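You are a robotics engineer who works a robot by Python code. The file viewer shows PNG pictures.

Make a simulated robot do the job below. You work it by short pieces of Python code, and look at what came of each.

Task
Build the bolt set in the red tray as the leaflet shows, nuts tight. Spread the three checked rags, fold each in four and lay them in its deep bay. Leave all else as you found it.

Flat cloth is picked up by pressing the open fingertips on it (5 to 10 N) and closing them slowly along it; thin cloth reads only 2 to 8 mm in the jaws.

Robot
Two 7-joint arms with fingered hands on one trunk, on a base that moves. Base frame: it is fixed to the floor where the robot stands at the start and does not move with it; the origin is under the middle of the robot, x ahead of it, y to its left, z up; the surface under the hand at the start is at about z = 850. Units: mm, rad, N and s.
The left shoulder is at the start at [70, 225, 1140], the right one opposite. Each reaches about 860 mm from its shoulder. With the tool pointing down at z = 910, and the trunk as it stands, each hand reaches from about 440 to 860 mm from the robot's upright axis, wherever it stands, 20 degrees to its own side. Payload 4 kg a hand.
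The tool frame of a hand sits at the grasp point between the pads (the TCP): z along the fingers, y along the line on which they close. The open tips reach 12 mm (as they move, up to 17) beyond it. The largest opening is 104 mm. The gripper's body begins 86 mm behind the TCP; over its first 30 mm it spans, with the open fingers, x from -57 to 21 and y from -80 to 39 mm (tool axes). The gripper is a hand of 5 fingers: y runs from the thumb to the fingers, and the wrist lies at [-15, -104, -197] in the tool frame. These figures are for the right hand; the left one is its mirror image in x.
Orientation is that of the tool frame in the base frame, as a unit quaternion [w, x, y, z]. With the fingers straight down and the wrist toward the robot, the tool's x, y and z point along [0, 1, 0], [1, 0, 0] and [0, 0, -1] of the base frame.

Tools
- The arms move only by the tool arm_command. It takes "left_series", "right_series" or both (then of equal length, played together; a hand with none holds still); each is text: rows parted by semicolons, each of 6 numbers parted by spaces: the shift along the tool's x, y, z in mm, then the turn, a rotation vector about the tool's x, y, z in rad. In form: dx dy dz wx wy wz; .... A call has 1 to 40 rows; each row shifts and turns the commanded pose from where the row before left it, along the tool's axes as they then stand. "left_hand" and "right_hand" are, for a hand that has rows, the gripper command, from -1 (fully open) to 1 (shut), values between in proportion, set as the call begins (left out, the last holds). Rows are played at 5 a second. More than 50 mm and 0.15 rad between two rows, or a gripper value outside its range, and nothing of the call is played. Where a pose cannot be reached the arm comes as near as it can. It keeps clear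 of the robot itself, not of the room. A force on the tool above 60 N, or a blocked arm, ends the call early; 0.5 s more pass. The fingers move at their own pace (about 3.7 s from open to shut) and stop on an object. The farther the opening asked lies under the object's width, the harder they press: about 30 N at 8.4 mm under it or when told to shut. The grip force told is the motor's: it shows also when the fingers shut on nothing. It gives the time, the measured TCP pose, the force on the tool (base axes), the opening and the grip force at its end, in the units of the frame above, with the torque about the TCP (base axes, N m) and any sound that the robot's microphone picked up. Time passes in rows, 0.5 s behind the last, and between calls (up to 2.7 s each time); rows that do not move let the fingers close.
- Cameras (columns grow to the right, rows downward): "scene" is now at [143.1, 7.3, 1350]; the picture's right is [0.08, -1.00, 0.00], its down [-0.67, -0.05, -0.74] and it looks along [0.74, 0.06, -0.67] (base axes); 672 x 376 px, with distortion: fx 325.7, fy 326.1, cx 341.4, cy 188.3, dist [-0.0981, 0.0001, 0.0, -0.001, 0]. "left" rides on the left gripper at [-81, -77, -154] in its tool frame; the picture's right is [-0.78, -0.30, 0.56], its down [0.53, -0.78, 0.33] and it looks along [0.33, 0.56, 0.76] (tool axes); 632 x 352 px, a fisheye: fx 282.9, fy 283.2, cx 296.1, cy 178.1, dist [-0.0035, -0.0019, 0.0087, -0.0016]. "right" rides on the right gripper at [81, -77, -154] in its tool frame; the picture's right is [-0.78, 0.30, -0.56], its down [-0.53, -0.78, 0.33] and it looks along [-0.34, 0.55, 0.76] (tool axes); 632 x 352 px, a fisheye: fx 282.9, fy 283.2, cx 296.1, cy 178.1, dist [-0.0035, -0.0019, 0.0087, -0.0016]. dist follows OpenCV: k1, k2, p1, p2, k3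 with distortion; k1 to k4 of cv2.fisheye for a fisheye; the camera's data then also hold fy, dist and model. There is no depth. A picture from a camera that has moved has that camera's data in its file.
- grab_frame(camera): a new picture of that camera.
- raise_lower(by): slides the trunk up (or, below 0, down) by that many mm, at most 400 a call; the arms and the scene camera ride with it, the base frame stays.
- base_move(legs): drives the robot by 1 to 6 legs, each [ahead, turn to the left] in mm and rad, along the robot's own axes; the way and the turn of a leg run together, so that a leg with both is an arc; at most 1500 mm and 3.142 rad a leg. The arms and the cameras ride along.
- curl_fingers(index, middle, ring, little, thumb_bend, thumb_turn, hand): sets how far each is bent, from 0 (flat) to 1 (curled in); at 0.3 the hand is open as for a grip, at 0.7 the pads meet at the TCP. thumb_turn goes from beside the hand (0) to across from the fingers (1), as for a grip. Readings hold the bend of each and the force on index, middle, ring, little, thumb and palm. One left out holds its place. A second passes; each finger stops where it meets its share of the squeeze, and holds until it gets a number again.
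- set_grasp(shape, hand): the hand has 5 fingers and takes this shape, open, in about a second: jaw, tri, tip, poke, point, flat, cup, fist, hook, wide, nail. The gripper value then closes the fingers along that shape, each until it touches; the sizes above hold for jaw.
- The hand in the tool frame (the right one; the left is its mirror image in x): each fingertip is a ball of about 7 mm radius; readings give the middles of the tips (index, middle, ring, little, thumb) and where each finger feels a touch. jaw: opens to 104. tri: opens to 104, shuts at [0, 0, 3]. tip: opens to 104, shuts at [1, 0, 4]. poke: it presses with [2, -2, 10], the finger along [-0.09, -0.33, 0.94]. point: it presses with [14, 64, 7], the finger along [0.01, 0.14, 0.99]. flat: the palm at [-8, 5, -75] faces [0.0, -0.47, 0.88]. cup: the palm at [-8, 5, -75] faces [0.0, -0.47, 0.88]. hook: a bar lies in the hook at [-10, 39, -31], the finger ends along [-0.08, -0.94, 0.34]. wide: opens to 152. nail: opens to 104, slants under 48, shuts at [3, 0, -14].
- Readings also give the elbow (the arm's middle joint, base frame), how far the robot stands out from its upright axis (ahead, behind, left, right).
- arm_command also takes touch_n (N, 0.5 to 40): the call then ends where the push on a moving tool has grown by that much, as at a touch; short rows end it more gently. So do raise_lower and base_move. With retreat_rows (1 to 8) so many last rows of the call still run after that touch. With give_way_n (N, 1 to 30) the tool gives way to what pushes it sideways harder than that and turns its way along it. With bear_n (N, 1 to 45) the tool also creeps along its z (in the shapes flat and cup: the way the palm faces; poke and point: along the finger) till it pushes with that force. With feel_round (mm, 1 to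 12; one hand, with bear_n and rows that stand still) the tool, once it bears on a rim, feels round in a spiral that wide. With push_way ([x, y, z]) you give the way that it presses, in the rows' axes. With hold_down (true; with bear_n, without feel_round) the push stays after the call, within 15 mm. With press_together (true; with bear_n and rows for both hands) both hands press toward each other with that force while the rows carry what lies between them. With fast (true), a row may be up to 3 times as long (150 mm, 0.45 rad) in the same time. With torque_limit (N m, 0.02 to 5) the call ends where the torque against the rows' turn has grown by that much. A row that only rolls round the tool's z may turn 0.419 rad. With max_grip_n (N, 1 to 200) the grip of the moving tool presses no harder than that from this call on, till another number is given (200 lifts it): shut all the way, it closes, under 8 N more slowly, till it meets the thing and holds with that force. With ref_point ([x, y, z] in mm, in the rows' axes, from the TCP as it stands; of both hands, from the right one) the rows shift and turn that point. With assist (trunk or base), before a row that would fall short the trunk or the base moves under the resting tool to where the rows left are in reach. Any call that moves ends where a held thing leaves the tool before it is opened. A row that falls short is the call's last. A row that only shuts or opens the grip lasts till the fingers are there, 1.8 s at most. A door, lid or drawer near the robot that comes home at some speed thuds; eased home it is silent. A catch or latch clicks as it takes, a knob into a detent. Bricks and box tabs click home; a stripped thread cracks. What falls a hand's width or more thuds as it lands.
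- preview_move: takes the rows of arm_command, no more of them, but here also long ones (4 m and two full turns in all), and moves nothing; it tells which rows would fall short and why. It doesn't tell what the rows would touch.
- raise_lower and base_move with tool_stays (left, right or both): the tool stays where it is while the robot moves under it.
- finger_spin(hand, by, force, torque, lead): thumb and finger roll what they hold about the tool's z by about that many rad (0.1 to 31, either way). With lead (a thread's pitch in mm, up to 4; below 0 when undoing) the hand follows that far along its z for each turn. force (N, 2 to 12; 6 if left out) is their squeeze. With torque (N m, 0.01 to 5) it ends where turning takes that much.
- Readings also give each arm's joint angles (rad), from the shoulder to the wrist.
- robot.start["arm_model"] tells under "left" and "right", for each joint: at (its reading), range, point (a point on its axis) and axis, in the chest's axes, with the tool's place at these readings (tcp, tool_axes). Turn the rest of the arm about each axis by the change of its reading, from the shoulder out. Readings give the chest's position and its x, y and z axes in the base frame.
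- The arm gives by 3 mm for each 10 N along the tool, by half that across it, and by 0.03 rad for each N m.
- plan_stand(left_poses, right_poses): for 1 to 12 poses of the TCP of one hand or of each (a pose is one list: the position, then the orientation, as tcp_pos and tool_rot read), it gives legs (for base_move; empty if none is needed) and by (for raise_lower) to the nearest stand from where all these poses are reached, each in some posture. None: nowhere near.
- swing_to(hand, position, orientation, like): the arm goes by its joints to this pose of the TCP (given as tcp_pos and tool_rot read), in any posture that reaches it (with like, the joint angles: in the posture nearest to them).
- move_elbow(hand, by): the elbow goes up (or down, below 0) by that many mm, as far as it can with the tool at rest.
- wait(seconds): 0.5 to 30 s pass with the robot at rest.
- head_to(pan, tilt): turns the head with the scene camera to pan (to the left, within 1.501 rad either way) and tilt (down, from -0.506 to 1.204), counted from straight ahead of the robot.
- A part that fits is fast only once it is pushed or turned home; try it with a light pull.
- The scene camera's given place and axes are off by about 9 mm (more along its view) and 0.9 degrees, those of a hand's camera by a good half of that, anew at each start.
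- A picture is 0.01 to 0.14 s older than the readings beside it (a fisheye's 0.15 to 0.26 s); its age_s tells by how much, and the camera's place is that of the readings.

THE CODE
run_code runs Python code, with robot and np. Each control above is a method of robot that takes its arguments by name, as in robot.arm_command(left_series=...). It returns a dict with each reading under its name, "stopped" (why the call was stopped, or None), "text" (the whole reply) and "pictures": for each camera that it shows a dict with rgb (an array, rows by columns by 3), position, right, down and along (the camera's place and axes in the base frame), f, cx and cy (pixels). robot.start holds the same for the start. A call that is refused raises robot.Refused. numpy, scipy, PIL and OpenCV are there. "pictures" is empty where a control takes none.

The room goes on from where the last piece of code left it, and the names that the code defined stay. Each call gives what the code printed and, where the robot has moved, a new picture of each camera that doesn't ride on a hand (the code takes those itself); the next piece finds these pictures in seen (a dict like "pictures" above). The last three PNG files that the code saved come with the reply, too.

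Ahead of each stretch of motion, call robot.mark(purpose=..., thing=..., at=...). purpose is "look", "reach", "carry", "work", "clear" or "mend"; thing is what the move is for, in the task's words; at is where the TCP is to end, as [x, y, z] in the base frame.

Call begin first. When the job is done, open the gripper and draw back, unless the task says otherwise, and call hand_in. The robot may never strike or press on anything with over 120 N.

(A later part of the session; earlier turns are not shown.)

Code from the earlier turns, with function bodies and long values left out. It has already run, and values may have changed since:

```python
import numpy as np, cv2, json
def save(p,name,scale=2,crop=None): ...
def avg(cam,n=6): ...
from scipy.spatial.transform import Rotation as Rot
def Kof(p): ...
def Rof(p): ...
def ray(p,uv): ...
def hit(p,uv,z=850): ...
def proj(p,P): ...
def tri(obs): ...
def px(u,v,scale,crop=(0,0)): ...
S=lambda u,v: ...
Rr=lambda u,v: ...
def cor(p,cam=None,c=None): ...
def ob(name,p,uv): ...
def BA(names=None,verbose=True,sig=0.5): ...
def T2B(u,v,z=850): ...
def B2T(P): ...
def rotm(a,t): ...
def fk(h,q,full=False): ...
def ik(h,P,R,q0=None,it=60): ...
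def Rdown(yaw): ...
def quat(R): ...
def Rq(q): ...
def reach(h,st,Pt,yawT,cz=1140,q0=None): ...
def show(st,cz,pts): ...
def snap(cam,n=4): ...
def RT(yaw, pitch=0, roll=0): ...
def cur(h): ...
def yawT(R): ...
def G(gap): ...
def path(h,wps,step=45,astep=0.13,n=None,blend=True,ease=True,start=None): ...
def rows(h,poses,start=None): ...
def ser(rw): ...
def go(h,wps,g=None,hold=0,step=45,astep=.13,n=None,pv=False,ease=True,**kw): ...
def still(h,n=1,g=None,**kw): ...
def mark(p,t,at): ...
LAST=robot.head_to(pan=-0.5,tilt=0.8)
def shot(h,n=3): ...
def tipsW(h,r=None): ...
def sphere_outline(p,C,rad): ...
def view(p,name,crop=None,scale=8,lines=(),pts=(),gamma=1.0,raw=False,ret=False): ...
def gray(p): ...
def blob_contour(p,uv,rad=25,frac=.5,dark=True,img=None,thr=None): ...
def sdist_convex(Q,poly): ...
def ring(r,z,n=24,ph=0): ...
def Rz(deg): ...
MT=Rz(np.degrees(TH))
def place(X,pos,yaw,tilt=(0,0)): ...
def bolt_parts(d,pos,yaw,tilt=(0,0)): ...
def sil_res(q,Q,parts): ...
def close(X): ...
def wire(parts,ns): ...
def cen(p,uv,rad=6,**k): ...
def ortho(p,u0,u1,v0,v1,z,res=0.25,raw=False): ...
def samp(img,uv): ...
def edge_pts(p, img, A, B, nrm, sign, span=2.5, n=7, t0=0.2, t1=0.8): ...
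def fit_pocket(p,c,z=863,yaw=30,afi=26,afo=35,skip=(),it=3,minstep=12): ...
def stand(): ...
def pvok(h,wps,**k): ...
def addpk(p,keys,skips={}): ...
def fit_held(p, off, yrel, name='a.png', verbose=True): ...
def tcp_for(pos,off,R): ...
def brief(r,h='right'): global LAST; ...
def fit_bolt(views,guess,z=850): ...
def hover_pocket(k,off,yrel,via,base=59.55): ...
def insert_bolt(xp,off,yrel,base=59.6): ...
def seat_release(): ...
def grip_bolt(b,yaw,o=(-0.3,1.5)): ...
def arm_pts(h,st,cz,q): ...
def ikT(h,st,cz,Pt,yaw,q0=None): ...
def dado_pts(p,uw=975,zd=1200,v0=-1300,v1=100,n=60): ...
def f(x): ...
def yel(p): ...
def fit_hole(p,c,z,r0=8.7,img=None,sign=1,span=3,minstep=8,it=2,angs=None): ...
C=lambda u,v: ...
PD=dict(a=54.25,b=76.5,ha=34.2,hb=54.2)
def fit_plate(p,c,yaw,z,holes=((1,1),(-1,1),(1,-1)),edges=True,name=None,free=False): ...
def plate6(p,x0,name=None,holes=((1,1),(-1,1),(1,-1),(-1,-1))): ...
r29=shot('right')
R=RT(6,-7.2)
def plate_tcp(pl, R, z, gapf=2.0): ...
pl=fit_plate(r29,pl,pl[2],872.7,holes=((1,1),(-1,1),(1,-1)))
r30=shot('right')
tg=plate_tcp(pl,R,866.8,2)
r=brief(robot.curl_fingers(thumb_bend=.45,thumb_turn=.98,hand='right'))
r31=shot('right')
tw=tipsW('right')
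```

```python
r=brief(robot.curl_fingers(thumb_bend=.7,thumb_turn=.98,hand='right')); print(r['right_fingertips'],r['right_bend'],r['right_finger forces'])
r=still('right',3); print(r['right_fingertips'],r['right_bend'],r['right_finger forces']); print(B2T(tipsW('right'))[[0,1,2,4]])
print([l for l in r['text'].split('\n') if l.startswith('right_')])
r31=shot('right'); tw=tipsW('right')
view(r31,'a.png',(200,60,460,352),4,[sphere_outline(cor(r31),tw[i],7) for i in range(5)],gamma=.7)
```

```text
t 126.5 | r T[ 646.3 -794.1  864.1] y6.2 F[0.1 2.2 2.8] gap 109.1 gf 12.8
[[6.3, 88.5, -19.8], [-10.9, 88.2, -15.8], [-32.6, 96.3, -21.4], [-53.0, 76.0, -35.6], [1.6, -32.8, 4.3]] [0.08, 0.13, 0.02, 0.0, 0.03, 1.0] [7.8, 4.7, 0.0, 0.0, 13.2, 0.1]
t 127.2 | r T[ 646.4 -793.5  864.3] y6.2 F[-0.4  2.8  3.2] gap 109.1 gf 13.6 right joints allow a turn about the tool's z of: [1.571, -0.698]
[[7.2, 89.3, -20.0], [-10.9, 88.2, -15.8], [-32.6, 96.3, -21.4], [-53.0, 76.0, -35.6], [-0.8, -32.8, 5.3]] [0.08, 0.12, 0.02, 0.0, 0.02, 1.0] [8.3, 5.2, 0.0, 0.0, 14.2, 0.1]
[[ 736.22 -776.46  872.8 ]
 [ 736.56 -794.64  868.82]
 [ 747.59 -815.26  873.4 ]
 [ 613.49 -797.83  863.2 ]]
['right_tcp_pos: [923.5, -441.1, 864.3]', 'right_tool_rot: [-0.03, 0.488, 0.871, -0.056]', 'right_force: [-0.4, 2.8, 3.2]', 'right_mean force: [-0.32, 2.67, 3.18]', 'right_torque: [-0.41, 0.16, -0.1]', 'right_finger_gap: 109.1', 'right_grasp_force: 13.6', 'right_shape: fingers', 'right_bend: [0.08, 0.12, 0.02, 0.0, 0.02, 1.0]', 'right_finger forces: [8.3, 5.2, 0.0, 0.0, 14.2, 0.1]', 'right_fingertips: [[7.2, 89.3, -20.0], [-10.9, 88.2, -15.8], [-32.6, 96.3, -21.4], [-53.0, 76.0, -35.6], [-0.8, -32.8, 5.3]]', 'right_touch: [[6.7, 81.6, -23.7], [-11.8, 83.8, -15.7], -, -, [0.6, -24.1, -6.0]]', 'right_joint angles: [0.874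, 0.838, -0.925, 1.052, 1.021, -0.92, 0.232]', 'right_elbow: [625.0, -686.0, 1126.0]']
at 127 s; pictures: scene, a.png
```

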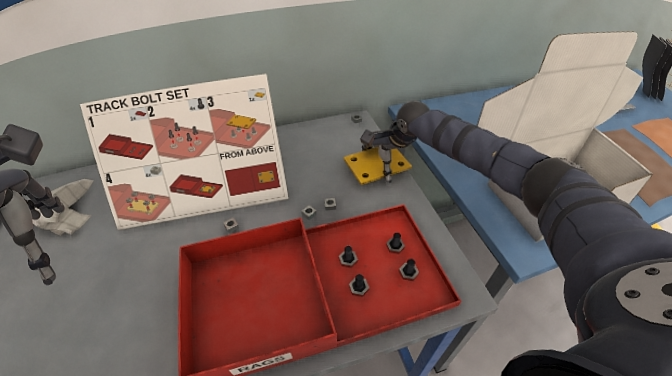

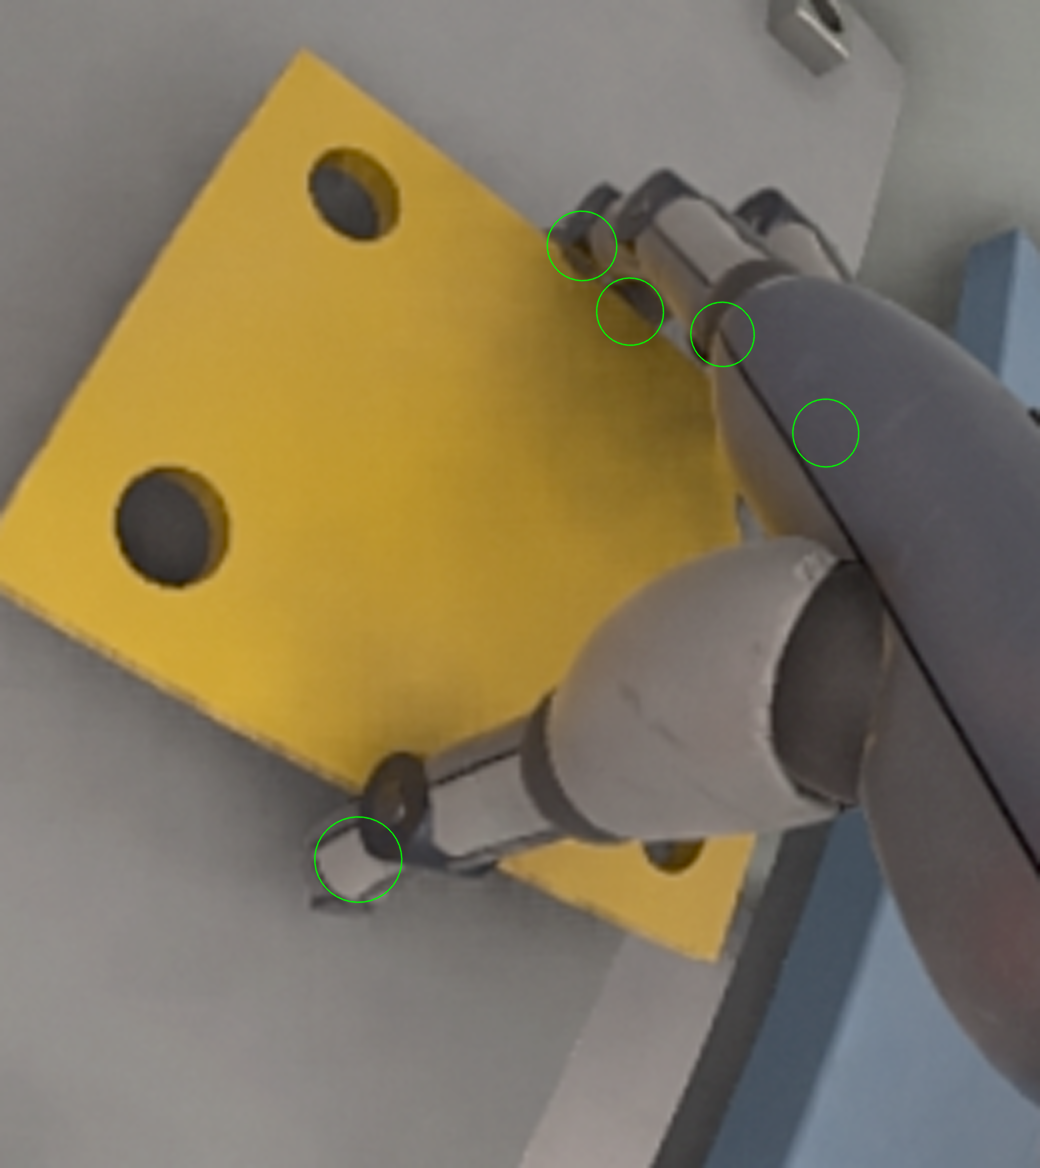

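```python
x,rel0=plate6(r31,[pl[0]+9,pl[1]+1,872.7,6,0,0],'a.png',holes=((1,1),(-1,1)))
x,rel0=plate6(r31,x,'a.png',holes=((1,1),(-1,1)))
tp,tR=cur('right'); print(B2T(tp+np.array([[6.7,81.6,-23.7],[-11.8,83.8,-15.7],[.6,-24.1,-6]])@tR.T)); print(LAST['right_touch'])
s14=snap('scene'); view(s14,'b.png',(330,120,430,200),12,gamma=.8)
```

```text
plate [ 676.98 -791.83  872.9     6.24   -0.59   -2.62] med 0.13 76
plate [ 676.98 -791.83  872.9     6.24   -0.59   -2.62] med 0.13 76
[[ 729.14 -777.72  877.45]
 [ 732.3  -796.    869.28]
 [ 623.34 -795.33  873.3 ]]
[[6.7, 81.6, -23.7], [-11.8, 83.8, -15.7], None, None, [0.6, -24.1, -6.0]]
at 127 s; pictures: a.png, b.png
```

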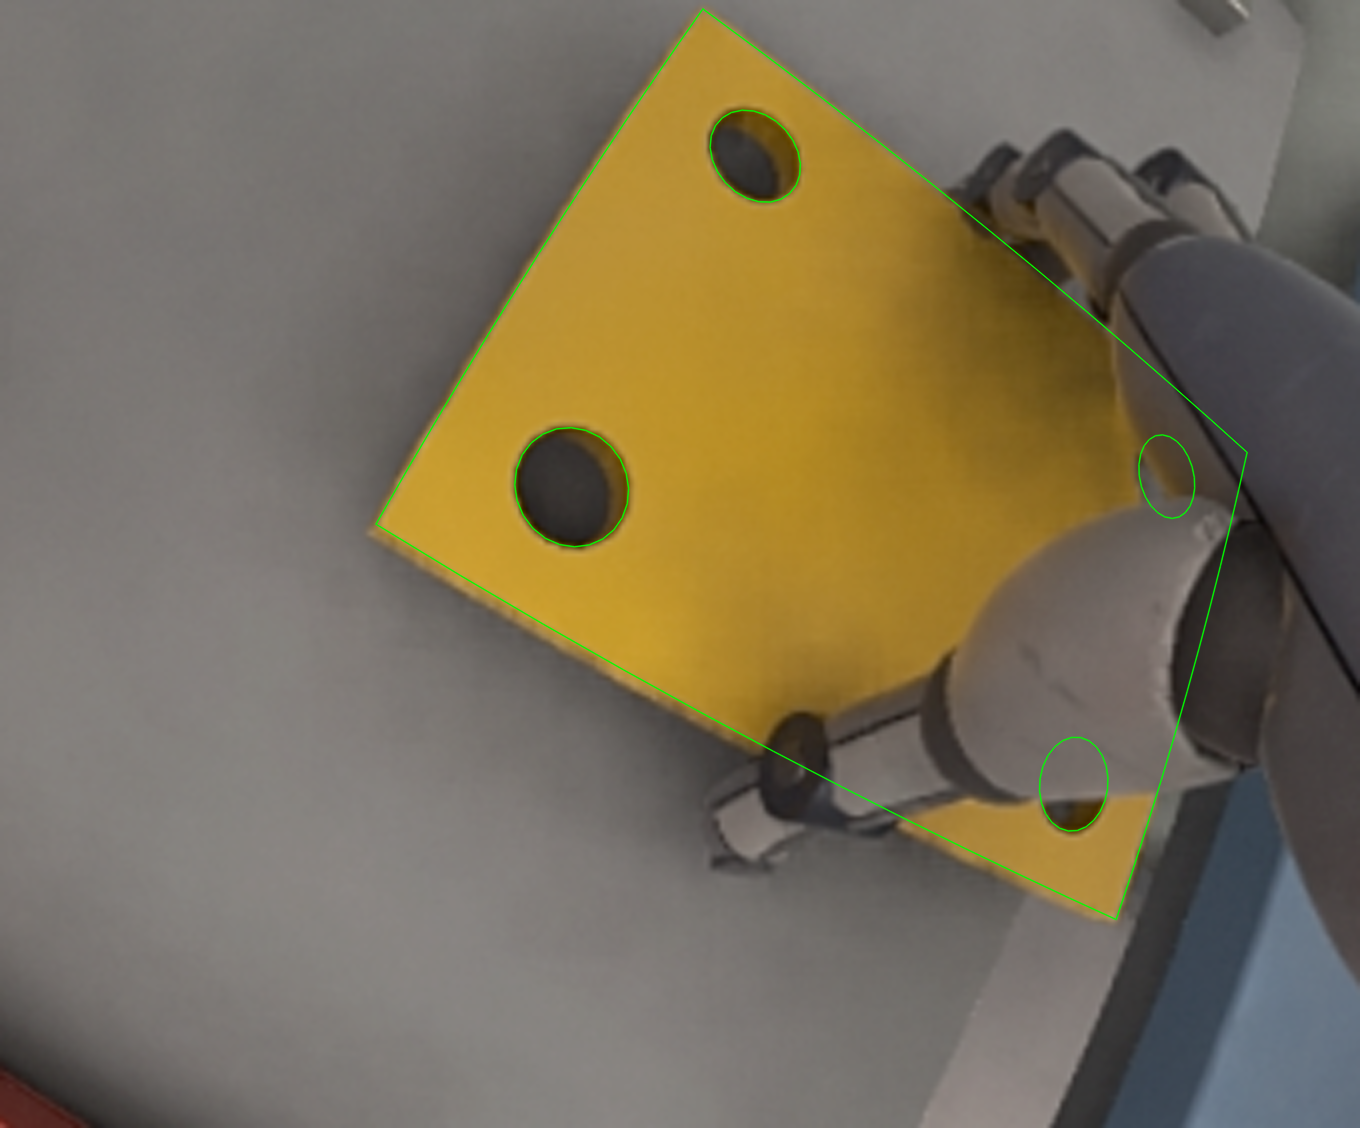

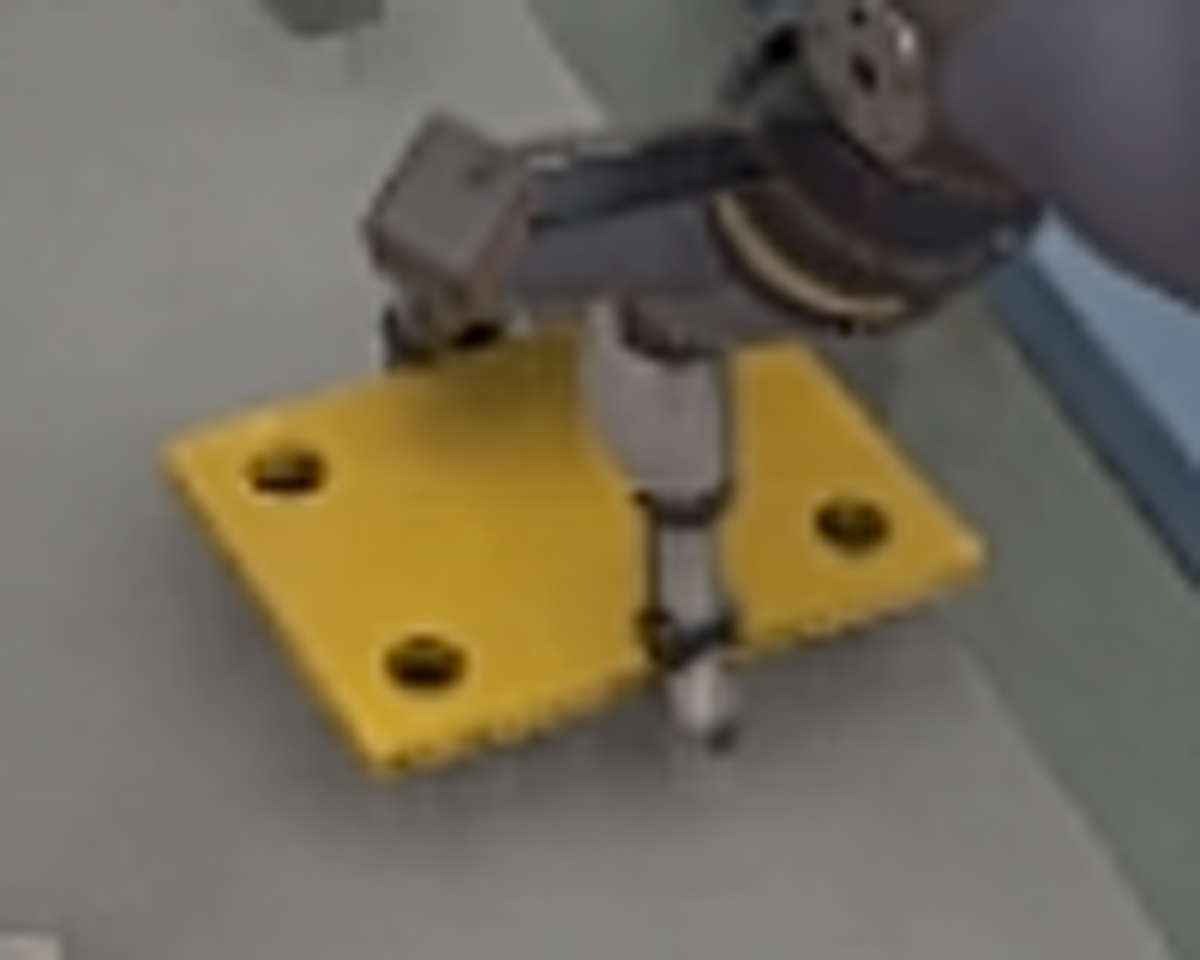

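```python
def pinfo(r): print('  ',r['right_fingertips'][:2]+r['right_fingertips'][4:],r['right_finger forces'],r.get('right_touch'),r.get('right_mean force'),r['right_torque'])
def track_plate(rel,name='a.png'):
    p=shot('right'); tp,tR=p['tcp']; Rm=MT.T@tR@rel[1]; yw=np.degrees(np.arctan2(Rm[1,0],Rm[0,0])); rv=np.degrees(Rot.from_matrix(Rm@Rz(-yw)).as_rotvec())
    x,rel=plate6(p,np.r_[B2T(tp+tR@rel[0]),yw,rv[:2]],None,holes=((1,1),(-1,1)))
    x,rel=plate6(p,x,name,holes=((1,1),(-1,1))); print('   rel',rel[0],np.degrees(Rot.from_matrix(rel[1]@np.array([[0,1,0],[1,0,0],[0,0,-1.]])).as_rotvec()))
    return x,rel,p
t=B2T(cur('right')[0]); mark('carry','yellow plate',(368,-675,866))
r=go('right',[(t+[0,0,9],None)],step=3,hold=3); pinfo(r)
x,rel,r32=track_plate(rel0); print(rel0[0])
```

```text
t 128.7 | r T[ 646.6 -794.7  871.6] y6.2 F[-1.1  2.  -1.6] gap 105.1 gf 10.2 right joints allow a turn about the tool's z of: [1.571, -0.698]
   [[6.8, 87.2, -18.2], [-10.1, 86.8, -16.1], [-1.4, -30.4, 5.1]] [6.1, 4.2, 0.1, 0.0, 9.9, 0.0] [[7.0, 81.6, -23.0], [-10.7, 83.0, -15.2], None, None, [-1.2, -23.4, 2.9]] [-0.97, 1.99, -1.56] [-0.43, -0.05, -0.19]
plate [ 675.75 -793.43  875.15    6.55   -0.26   -7.54] med 0.08 77
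plate [ 675.75 -793.43  875.15    6.55   -0.26   -7.54] med 0.08 77
   rel [-1.93 28.41 -7.2 ] [-14.74  -0.98  -0.29]
[ -1.69  29.23 -12.4 ]
at 129 s; pictures: scene, a.png
```

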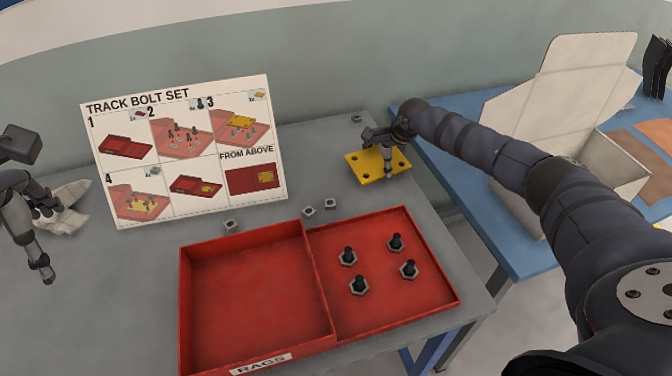

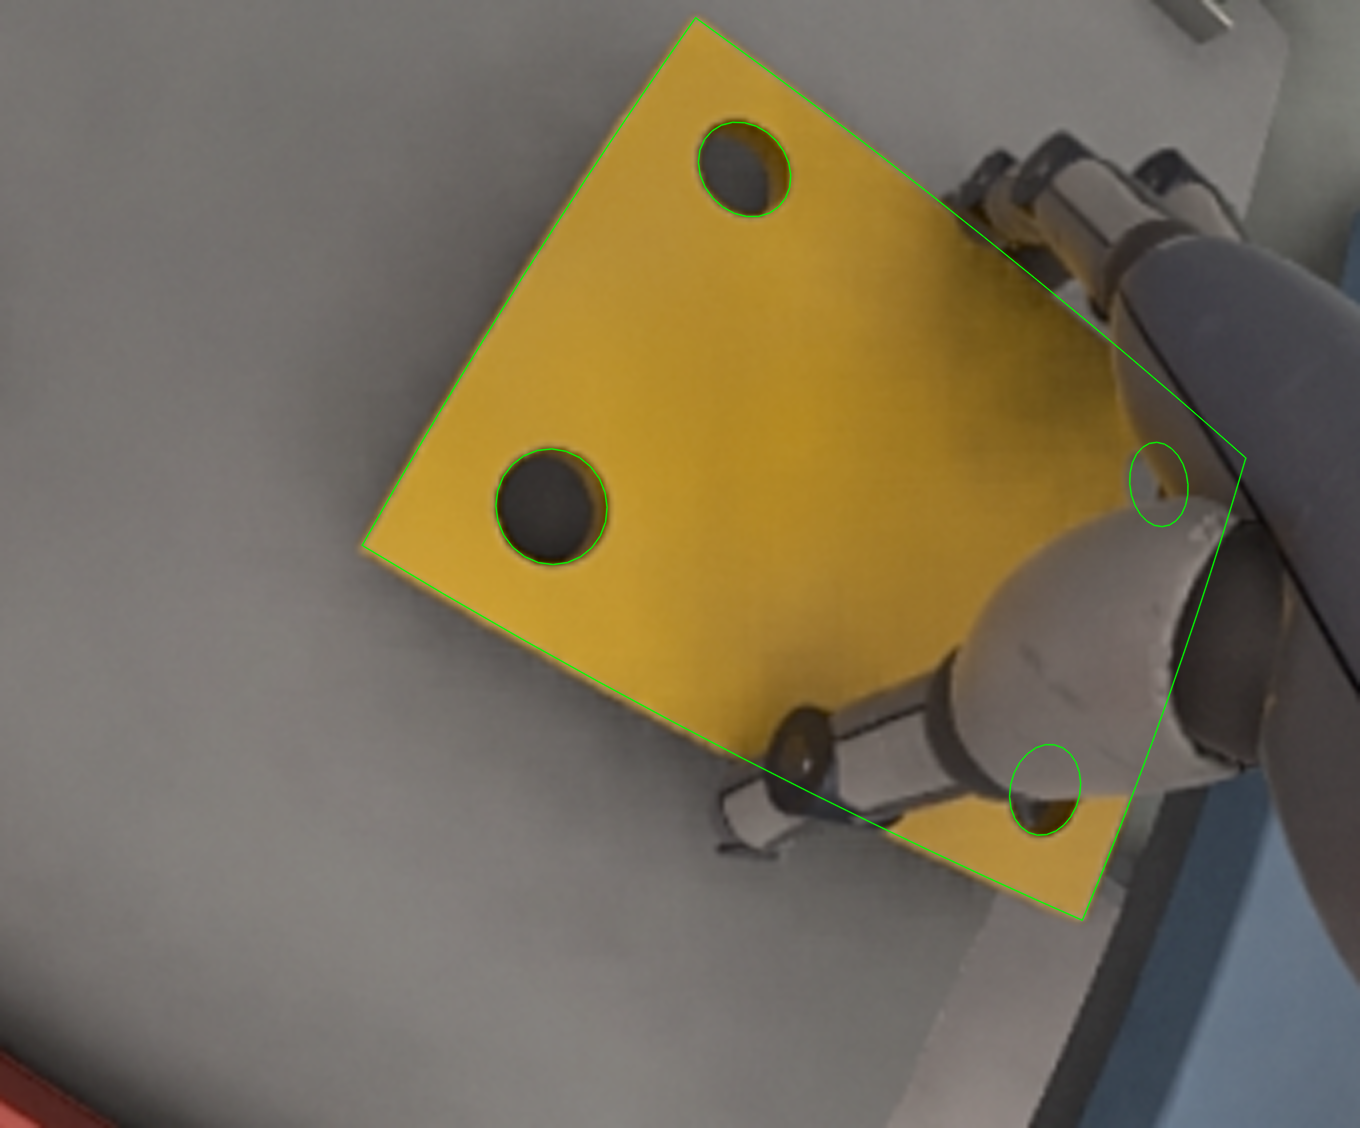

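```python
mark('mend','yellow plate',(655,-793,861))
t=B2T(cur('right')[0])
r=go('right',[(t-[0,0,8],None)],step=4,hold=1); pinfo(r)
r=brief(robot.set_grasp(shape='wide',hand='right')); print(r['right_fingertips'],r['right_finger forces'],B2T(tipsW('right')))
r33=shot('right'); x,_=plate6(r33,[674,-793,872.7,6.5,0,0],None,holes=((1,1),(-1,1))); x,_=plate6(r33,x,'a.png',holes=((1,1),(-1,1)))
```

```text
t 129.6 | r T[ 647.1 -794.   870. ] y6.2 F[-1.1  1.3  7.9] gap 105.7 gf 11.1 right joints allow a turn about the tool's z of: [1.571, -0.698]
   [[6.8, 87.2, -18.2], [-11.1, 88.3, -15.5], [-1.7, -31.2, 4.4]] [5.9, 3.8, 0.0, 0.0, 12.7, 0.0] [[7.6, 79.5, -24.5], [-11.4, 81.7, -16.1], None, None, [-1.5, -24.8, 1.9]] None [-0.59, -0.19, -0.26]
t 130.5 | r T[ 647.1 -793.8  864.6] y6.2 F[1.8 2.7 2.1] gap 148.2 gf 0.0
[[6.8, 87.2, -18.2], [-10.9, 86.5, -16.1], [-31.4, 96.7, -24.8], [-51.0, 78.0, -38.4], [-0.6, -37.1, 5.1]] [1.0, 0.6, 0.0, 0.0, 0.5, 0.1] [[ 734.68 -777.43  871.66]
 [ 735.63 -795.14  869.74]
 [ 748.99 -814.28  877.17]
 [ 734.36 -835.51  893.1 ]
 [ 609.97 -798.44  864.21]]
plate [ 676.01 -793.03  872.45    6.86   -0.63   -0.75] med 0.09 75
plate [ 676.01 -793.03  872.45    6.86   -0.63   -0.75] med 0.09 75
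at 131 s; pictures: scene, a.png
```

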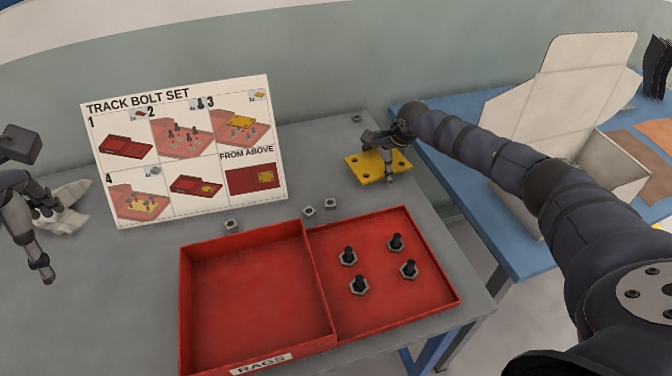

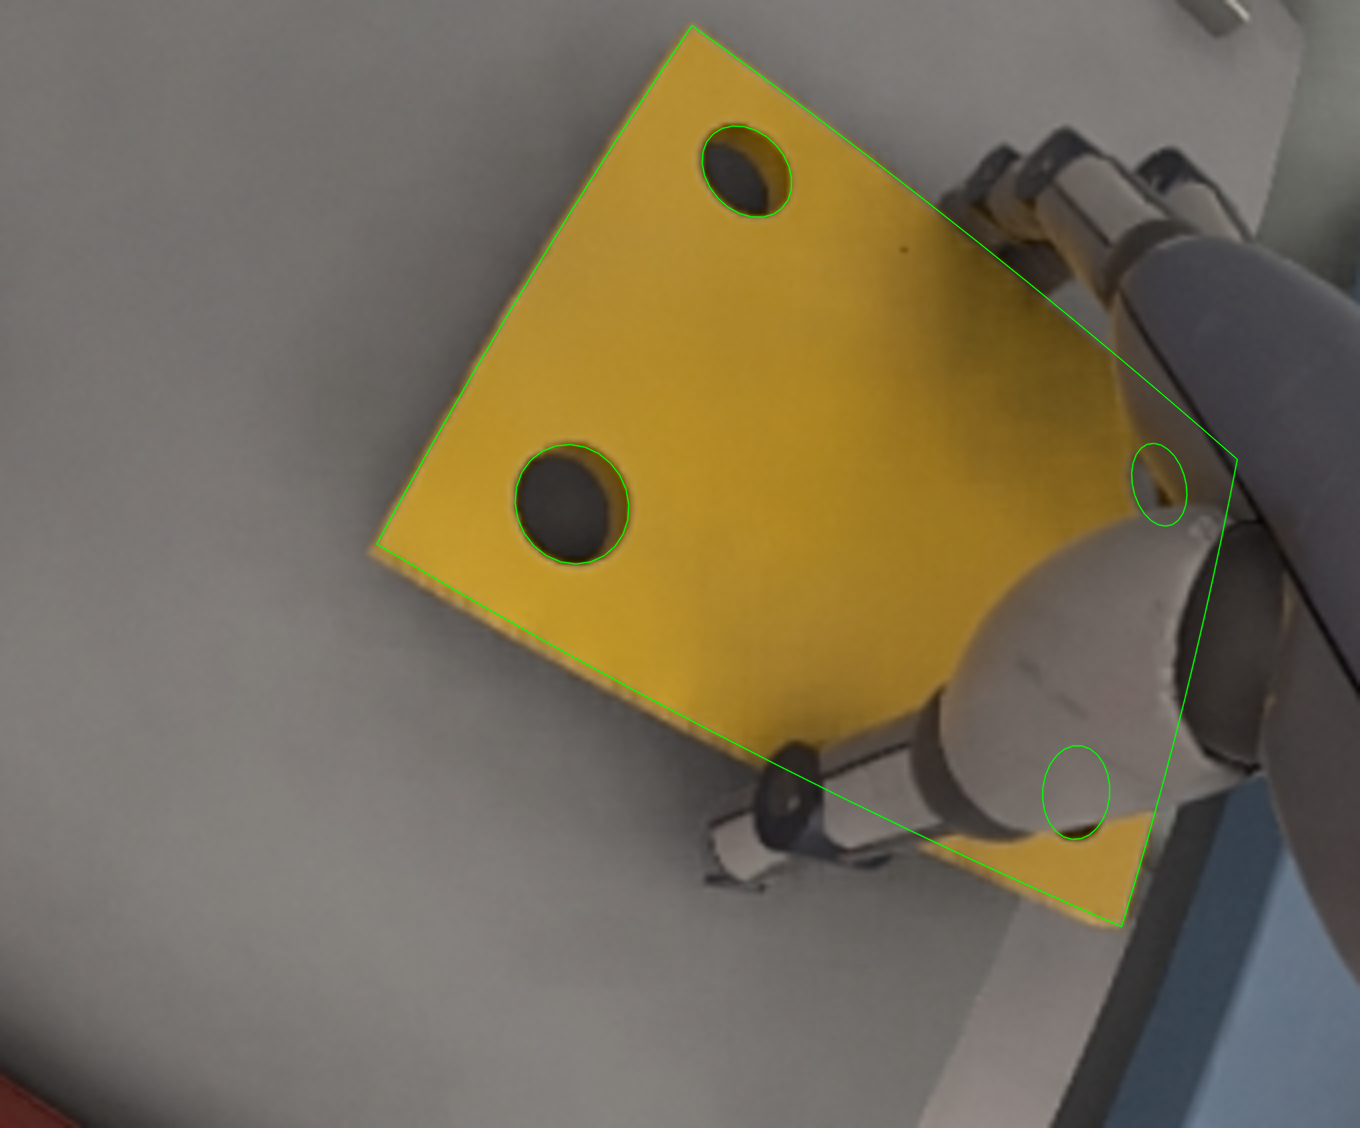

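```python
pl=np.array([676.0,-793.0,6.9]); R=RT(6.9,-5)
tg=plate_tcp(pl,R,868.3,1.5)+[-0.6,5,0]; print(tg)
r=go('right',[(tg,R)],step=8,hold=6); print(r['right_fingertips'],r['right_finger forces'],B2T(tipsW('right')))
r33=shot('right'); x,_=plate6(r33,x,'a.png',holes=((1,1),(-1,1)))
```

```text
[ 655.03 -788.95  861.72]
t 131.5 | r T[ 649.9 -792.9  863.2] y6.2 F[-0.4  0.8  1. ] gap 151.0 gf 0.1 right joints allow a turn about the tool's z of: [1.571, -0.698] stopped in row 1 (right hand): the held thing left the tool; the commanded pose is now the measured one
[[6.0, 80.7, -13.3], [-11.7, 83.2, -13.4], [-28.8, 82.6, -16.9], [-45.3, 77.7, -37.6], [-0.2, -84.2, -15.3]] [0.0, 0.0, 0.4, 0.1, 0.1, 0.1] [[ 730.45 -778.12  867.4 ]
 [ 734.84 -795.45  867.23]
 [ 736.47 -812.47  870.79]
 [ 735.71 -829.14  891.92]
 [ 568.42 -801.89  887.81]]
plate [ 658.13 -742.8   994.05   27.48  -71.13   11.92] med 0.07 15
at 132 s; pictures: scene, a.png
```

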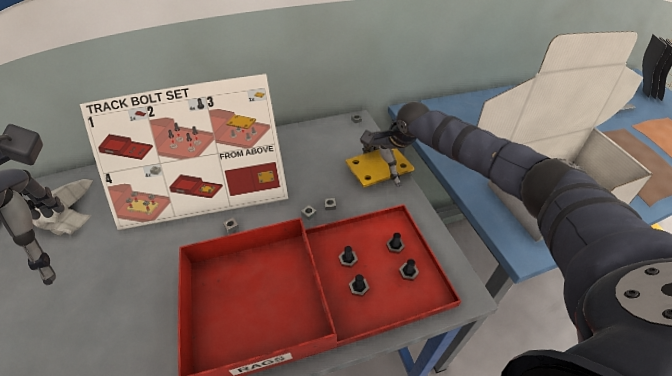

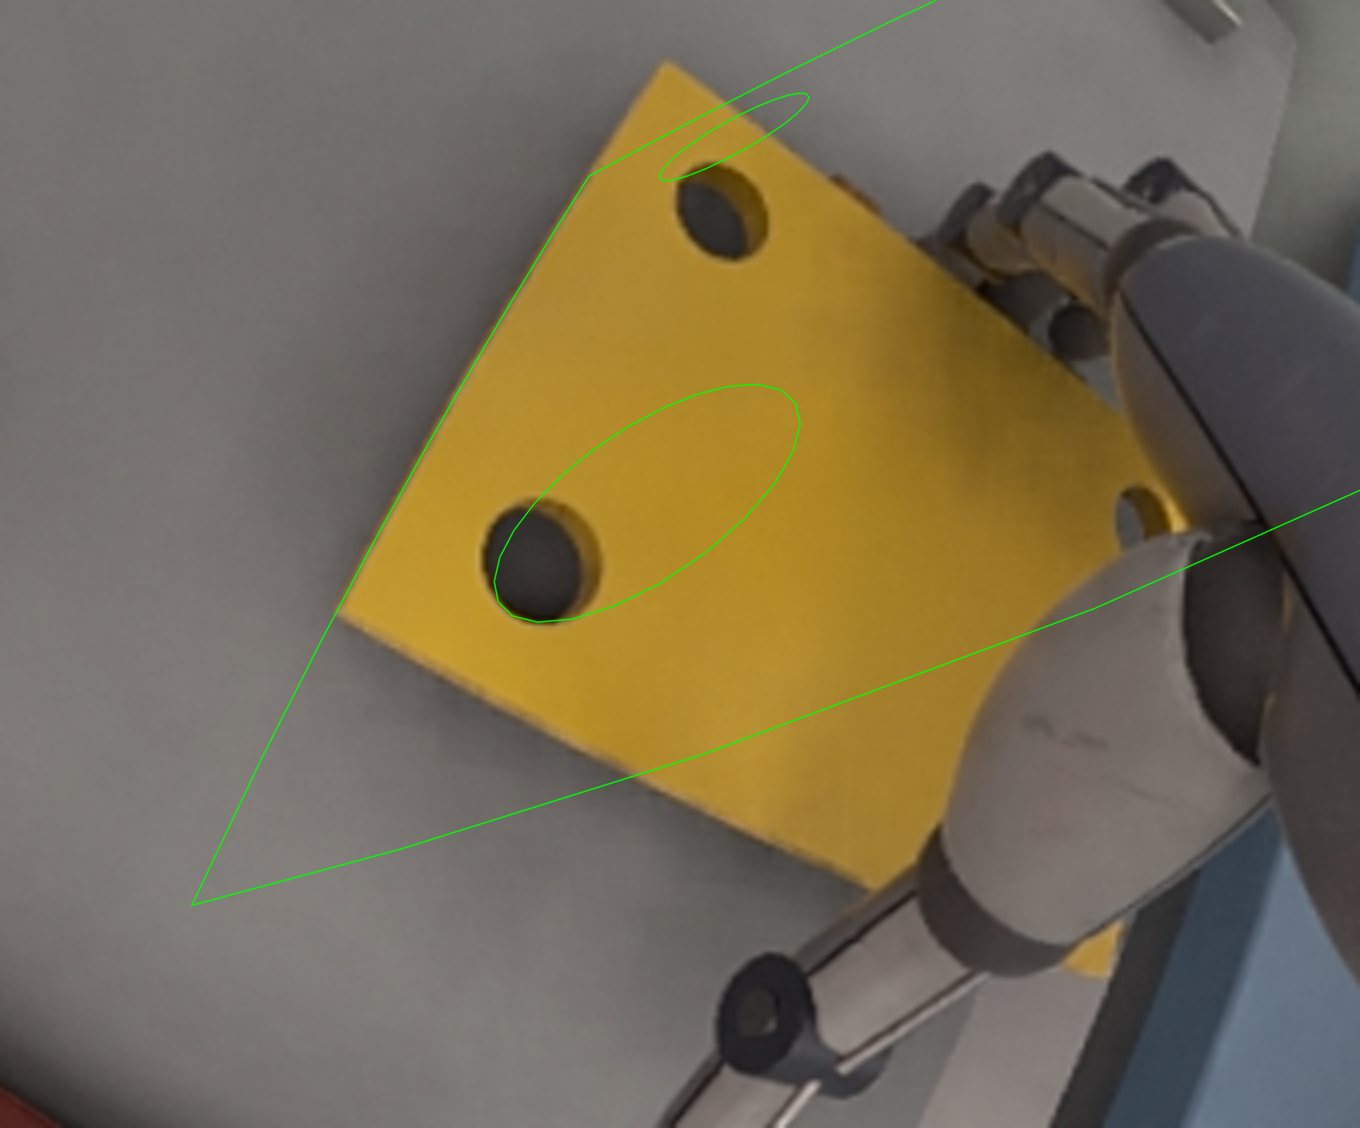

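```python
C4=lambda u,v:px(u,v,4,(100,70))
g=B2T(hit(cor(r33),[C4(722,211),C4(541,561)],872.5)); yw=np.degrees(np.arctan2(*(g[0]-g[1])[1::-1])); c=g.mean(0)[:2]-(Rz(yw)@[0,54.2,0])[:2]; print(c,yw)
x,_=plate6(r33,[c[0],c[1],872.5,yw,0,0],'a.png',holes=((1,1),(-1,1)))
print(B2T(hit(cor(r33),[C4(838,175),C4(882,208)],864.5)))
```

```text
[ 667.65 -792.68] 6.637119850441174
plate [ 668.89 -793.28  870.78    6.77   -0.56   -1.47] med 0.10 60
[[ 727.03 -749.95  864.5 ]
 [ 728.49 -761.    864.5 ]]
at 132 s; pictures: a.png
```

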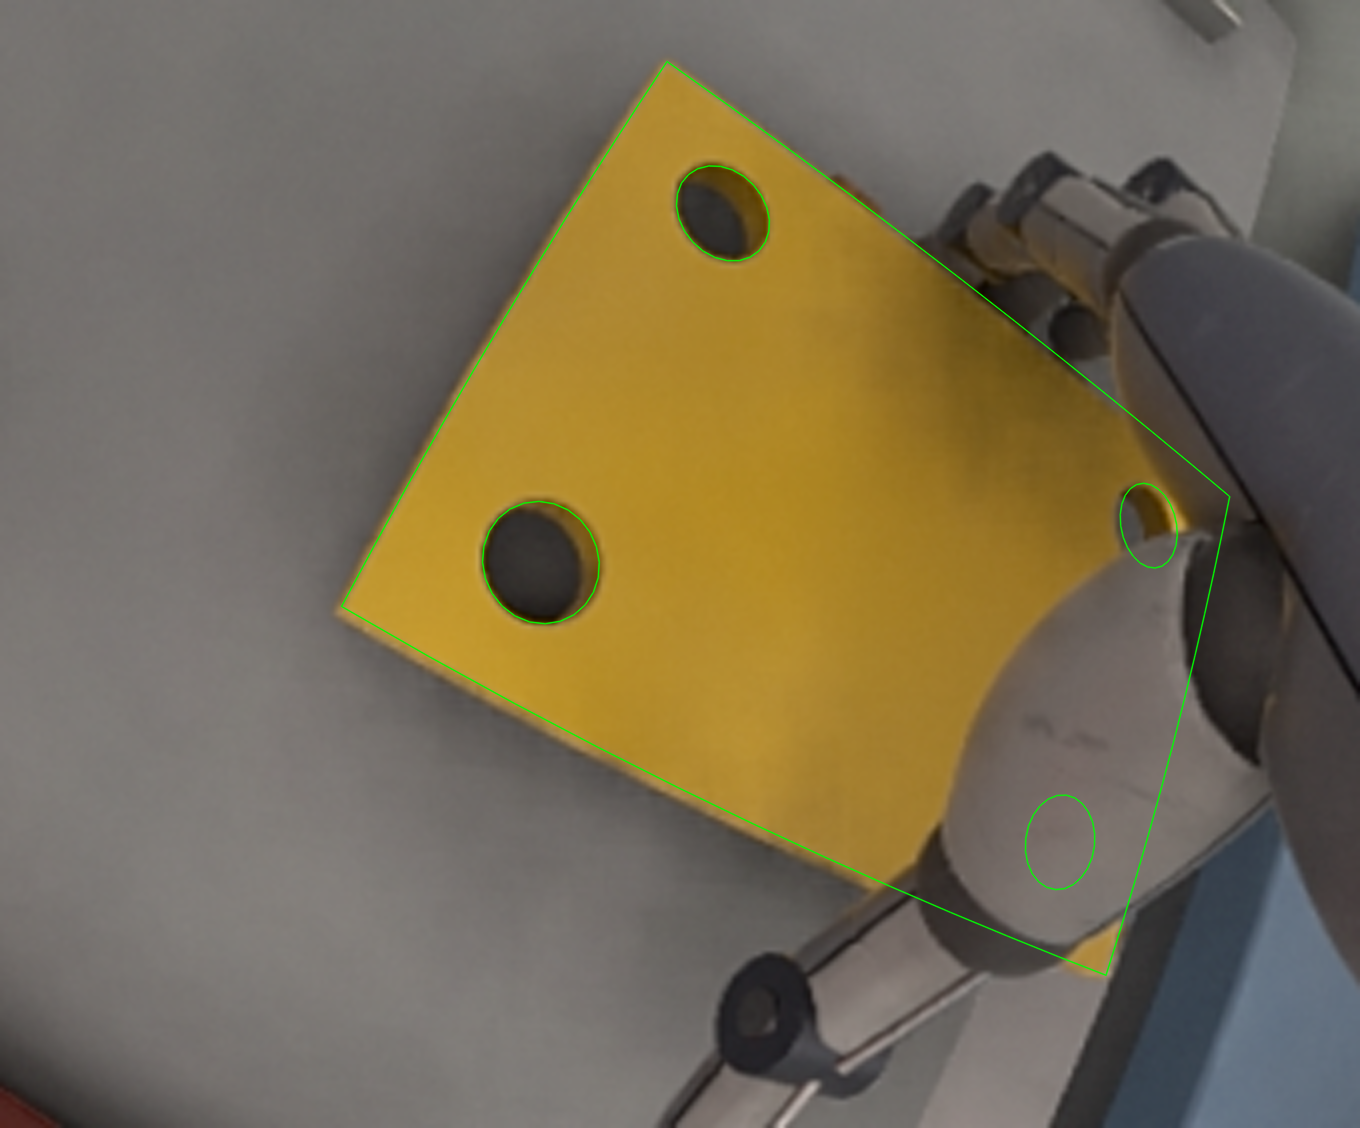

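```python
pl=np.array([668.0,-793.0,6.7]); R=RT(6.7,-5)
tg=plate_tcp(pl,R,868.3,1.5)+[-0.7,6,0]; print(tg)
r=go('right',[(tg,R)],step=8,hold=1); print(r['right_fingertips'],r['right_finger forces'],B2T(tipsW('right')))
r=still('right',2,g=1-132/76,max_grip_n=20); print(r['right_fingertips'],r['right_finger forces'])
r34=shot('right'); x,_=plate6(r34,[pl[0]-3,pl[1],872.5,pl[2],0,0],'a.png',holes=((1,1),(-1,1)))
```

```text
[ 646.92 -787.88  861.72]
t 132.2 | r T[ 646.9 -787.4  862.5] y6.8 F[1.1 0.3 1.3] gap 152.0 gf 0.0 right joints allow a turn about the tool's z of: [1.571, -0.873]
[[5.5, 82.1, -13.9], [-11.7, 83.2, -13.4], [-27.2, 82.7, -17.2], [-45.3, 77.7, -37.6], [-0.2, -84.2, -15.3]] [0.0, 0.0, 0.0, 0.0, 0.0, 0.0] [[ 728.66 -772.17  868.93]
 [ 731.72 -789.13  868.29]
 [ 733.39 -804.55  872.09]
 [ 732.41 -822.94  892.81]
 [ 564.99 -797.3   885.35]]
t 134.3 | r T[ 646.6 -787.7  861.8] y6.7 F[1.7 2.  0.7] gap 130.2 gf 0.1 right joints allow a turn about the tool's z of: [1.571, -0.873] stopped in row 2 (right hand): the held thing left the tool; the commanded pose is now the measured one
[[6.5, 73.1, -6.1], [-11.6, 72.6, -4.1], [-28.4, 73.0, -8.4], [-42.6, 68.7, -28.8], [0.9, -73.0, -4.9]] [0.0, 0.0, 0.1, 0.0, 0.0, 0.0]
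Traceback (most recent call last):
  File "code69", line 6, in <module>
    r34=shot('right'); x,_=plate6(r34,[pl[0]-3,pl[1],872.5,pl[2],0,0],'a.png',holes=((1,1),(-1,1)))
                           ~~~~~~^^^^^^^^^^^^^^^^^^^^^^^^^^^^^^^^^^^^^^^^^^^^^^^^^^^^^^^^^^^^^^^^^^
  File "code53", line 24, in plate6
    D=ray(q,np.array([e[2] for e in E])); dzs=np.array([e[3] for e in E])
  File "code3", line 11, in ray
    n=cv2.fisheye.undistortPoints(uv,Kof(p),np.array(p['dist'],float)).reshape(-1,2)
      ^^^^^^^^^^^^^^^^^^^^^^^^^^^^^^^^^^^^^^^^^^^^^^^^^^^^^^^^^^^^^^^^^^^^^^^^
AttributeError: 'NoneType' object has no attribute 'reshape'
at 134 s; pictures: scene
```

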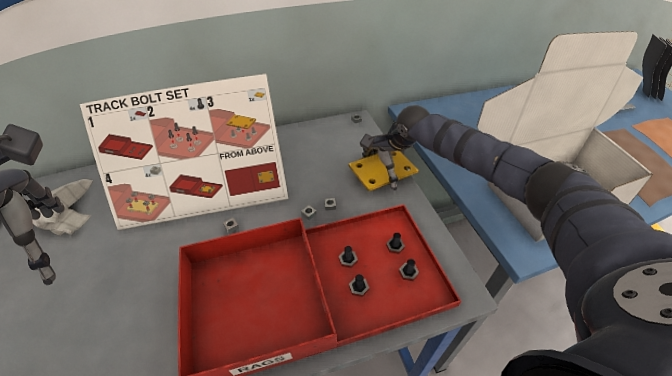

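```python
view(r34,'a.png',(60,70,440,352),4,gamma=.8); s15=snap('scene'); view(s15,'b.png',(330,120,430,210),12,gamma=.8)
print(B2T(tipsW('right')))
```

```text
[[ 718.68 -772.61  861.34]
 [ 720.13 -790.66  859.38]
 [ 722.88 -807.26  863.62]
 [ 722.11 -821.66  884.31]
 [ 574.72 -795.28  873.21]]
at 134 s; pictures: a.png, b.png
```

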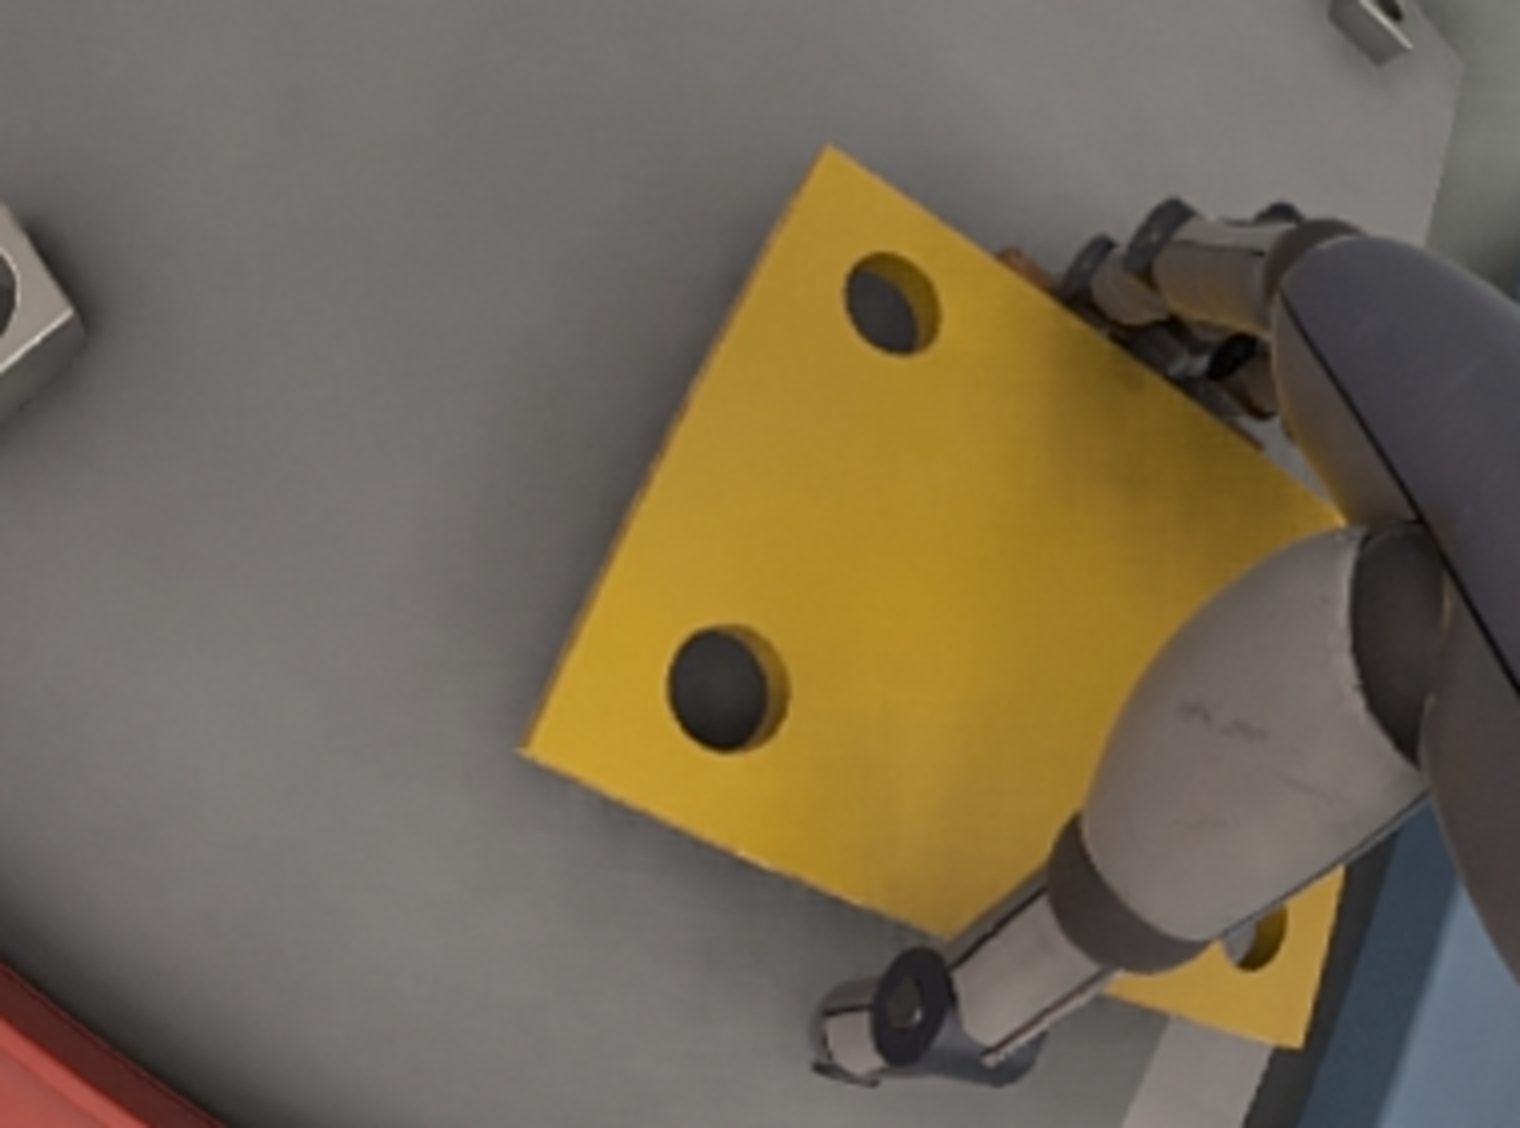

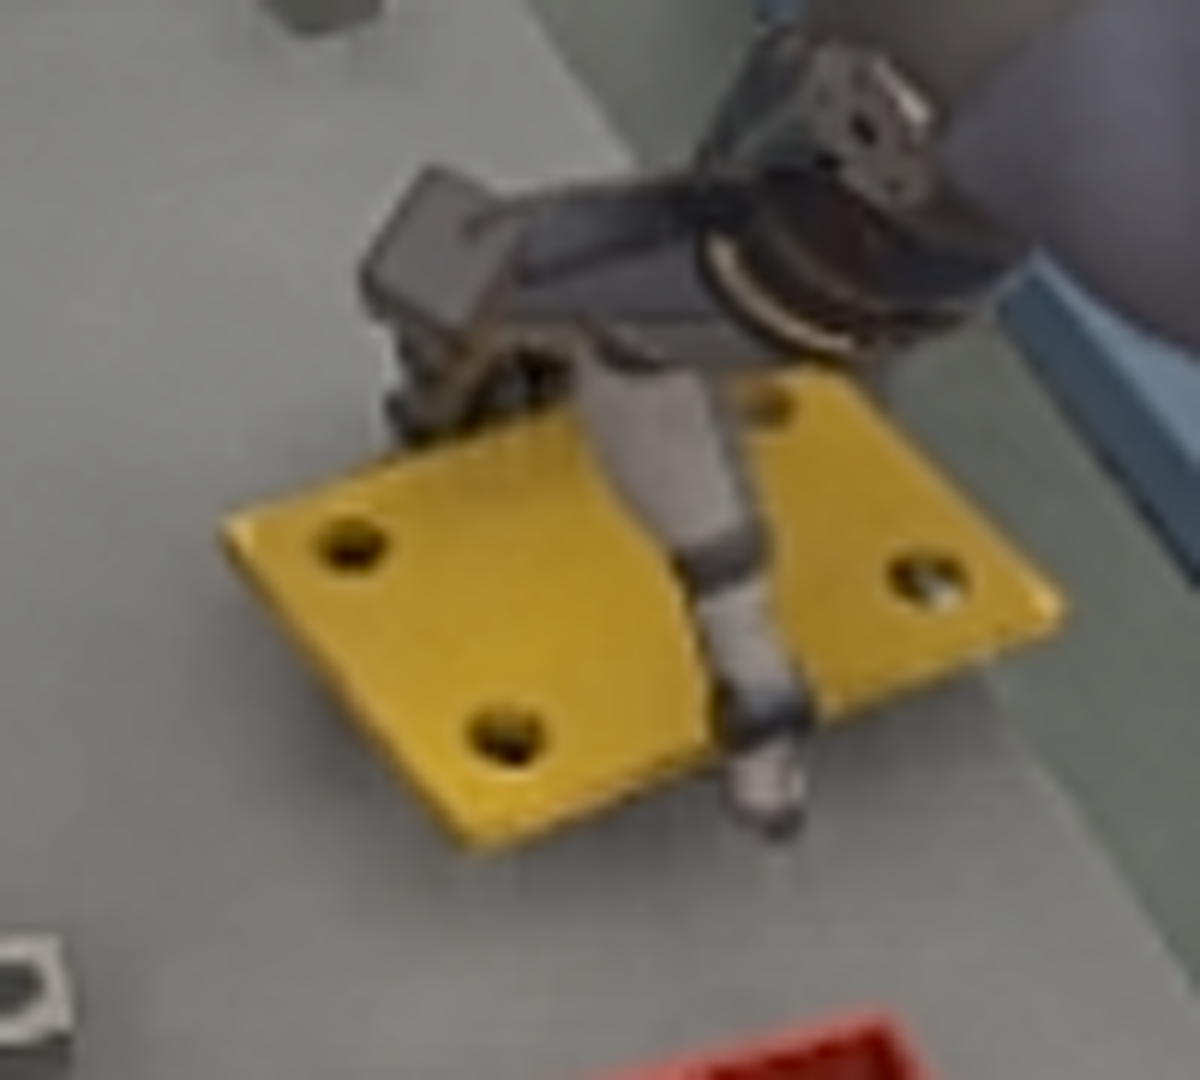

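```python
C4=lambda u,v:px(u,v,4,(60,70))
g=B2T(hit(cor(r34),[C4(892,302),C4(729,689),C4(1249,925)],872.5)); print(g); yw=np.degrees(np.arctan2(*(g[0]-g[1])[1::-1])); c=g[:2].mean(0)[:2]-(Rz(yw)@[0,54.2,0])[:2]; print(c,yw)
x,_=plate6(r34,[c[0],c[1],872.5,yw,0,0],'a.png',holes=((1,1),(-1,1),(-1,-1)))
print(B2T(hit(cor(r34),[C4(1010,250),C4(1050,280),C4(1262,442)],864.5)))
print('table right edge',B2T(hit(cor(r34),[C4(1165,1020),C4(1125,1125),C4(1450,130)],850)))
```

```text
[[ 677.9  -739.71  872.5 ]
 [ 610.21 -750.76  872.5 ]
 [ 626.29 -857.31  872.5 ]]
[ 652.79 -798.73] 9.269872696843432
plate [ 652.58 -799.    872.49    8.82   -0.52   -0.36] med 0.10 84
[[ 711.13 -754.33  864.5 ]
 [ 712.41 -764.24  864.5 ]
 [ 720.66 -824.08  864.5 ]]
table right edge [[ 608.01 -867.48  850.  ]
 [ 585.27 -869.05  850.  ]
 [ 912.07 -870.3   850.  ]]
at 134 s; pictures: a.png
```

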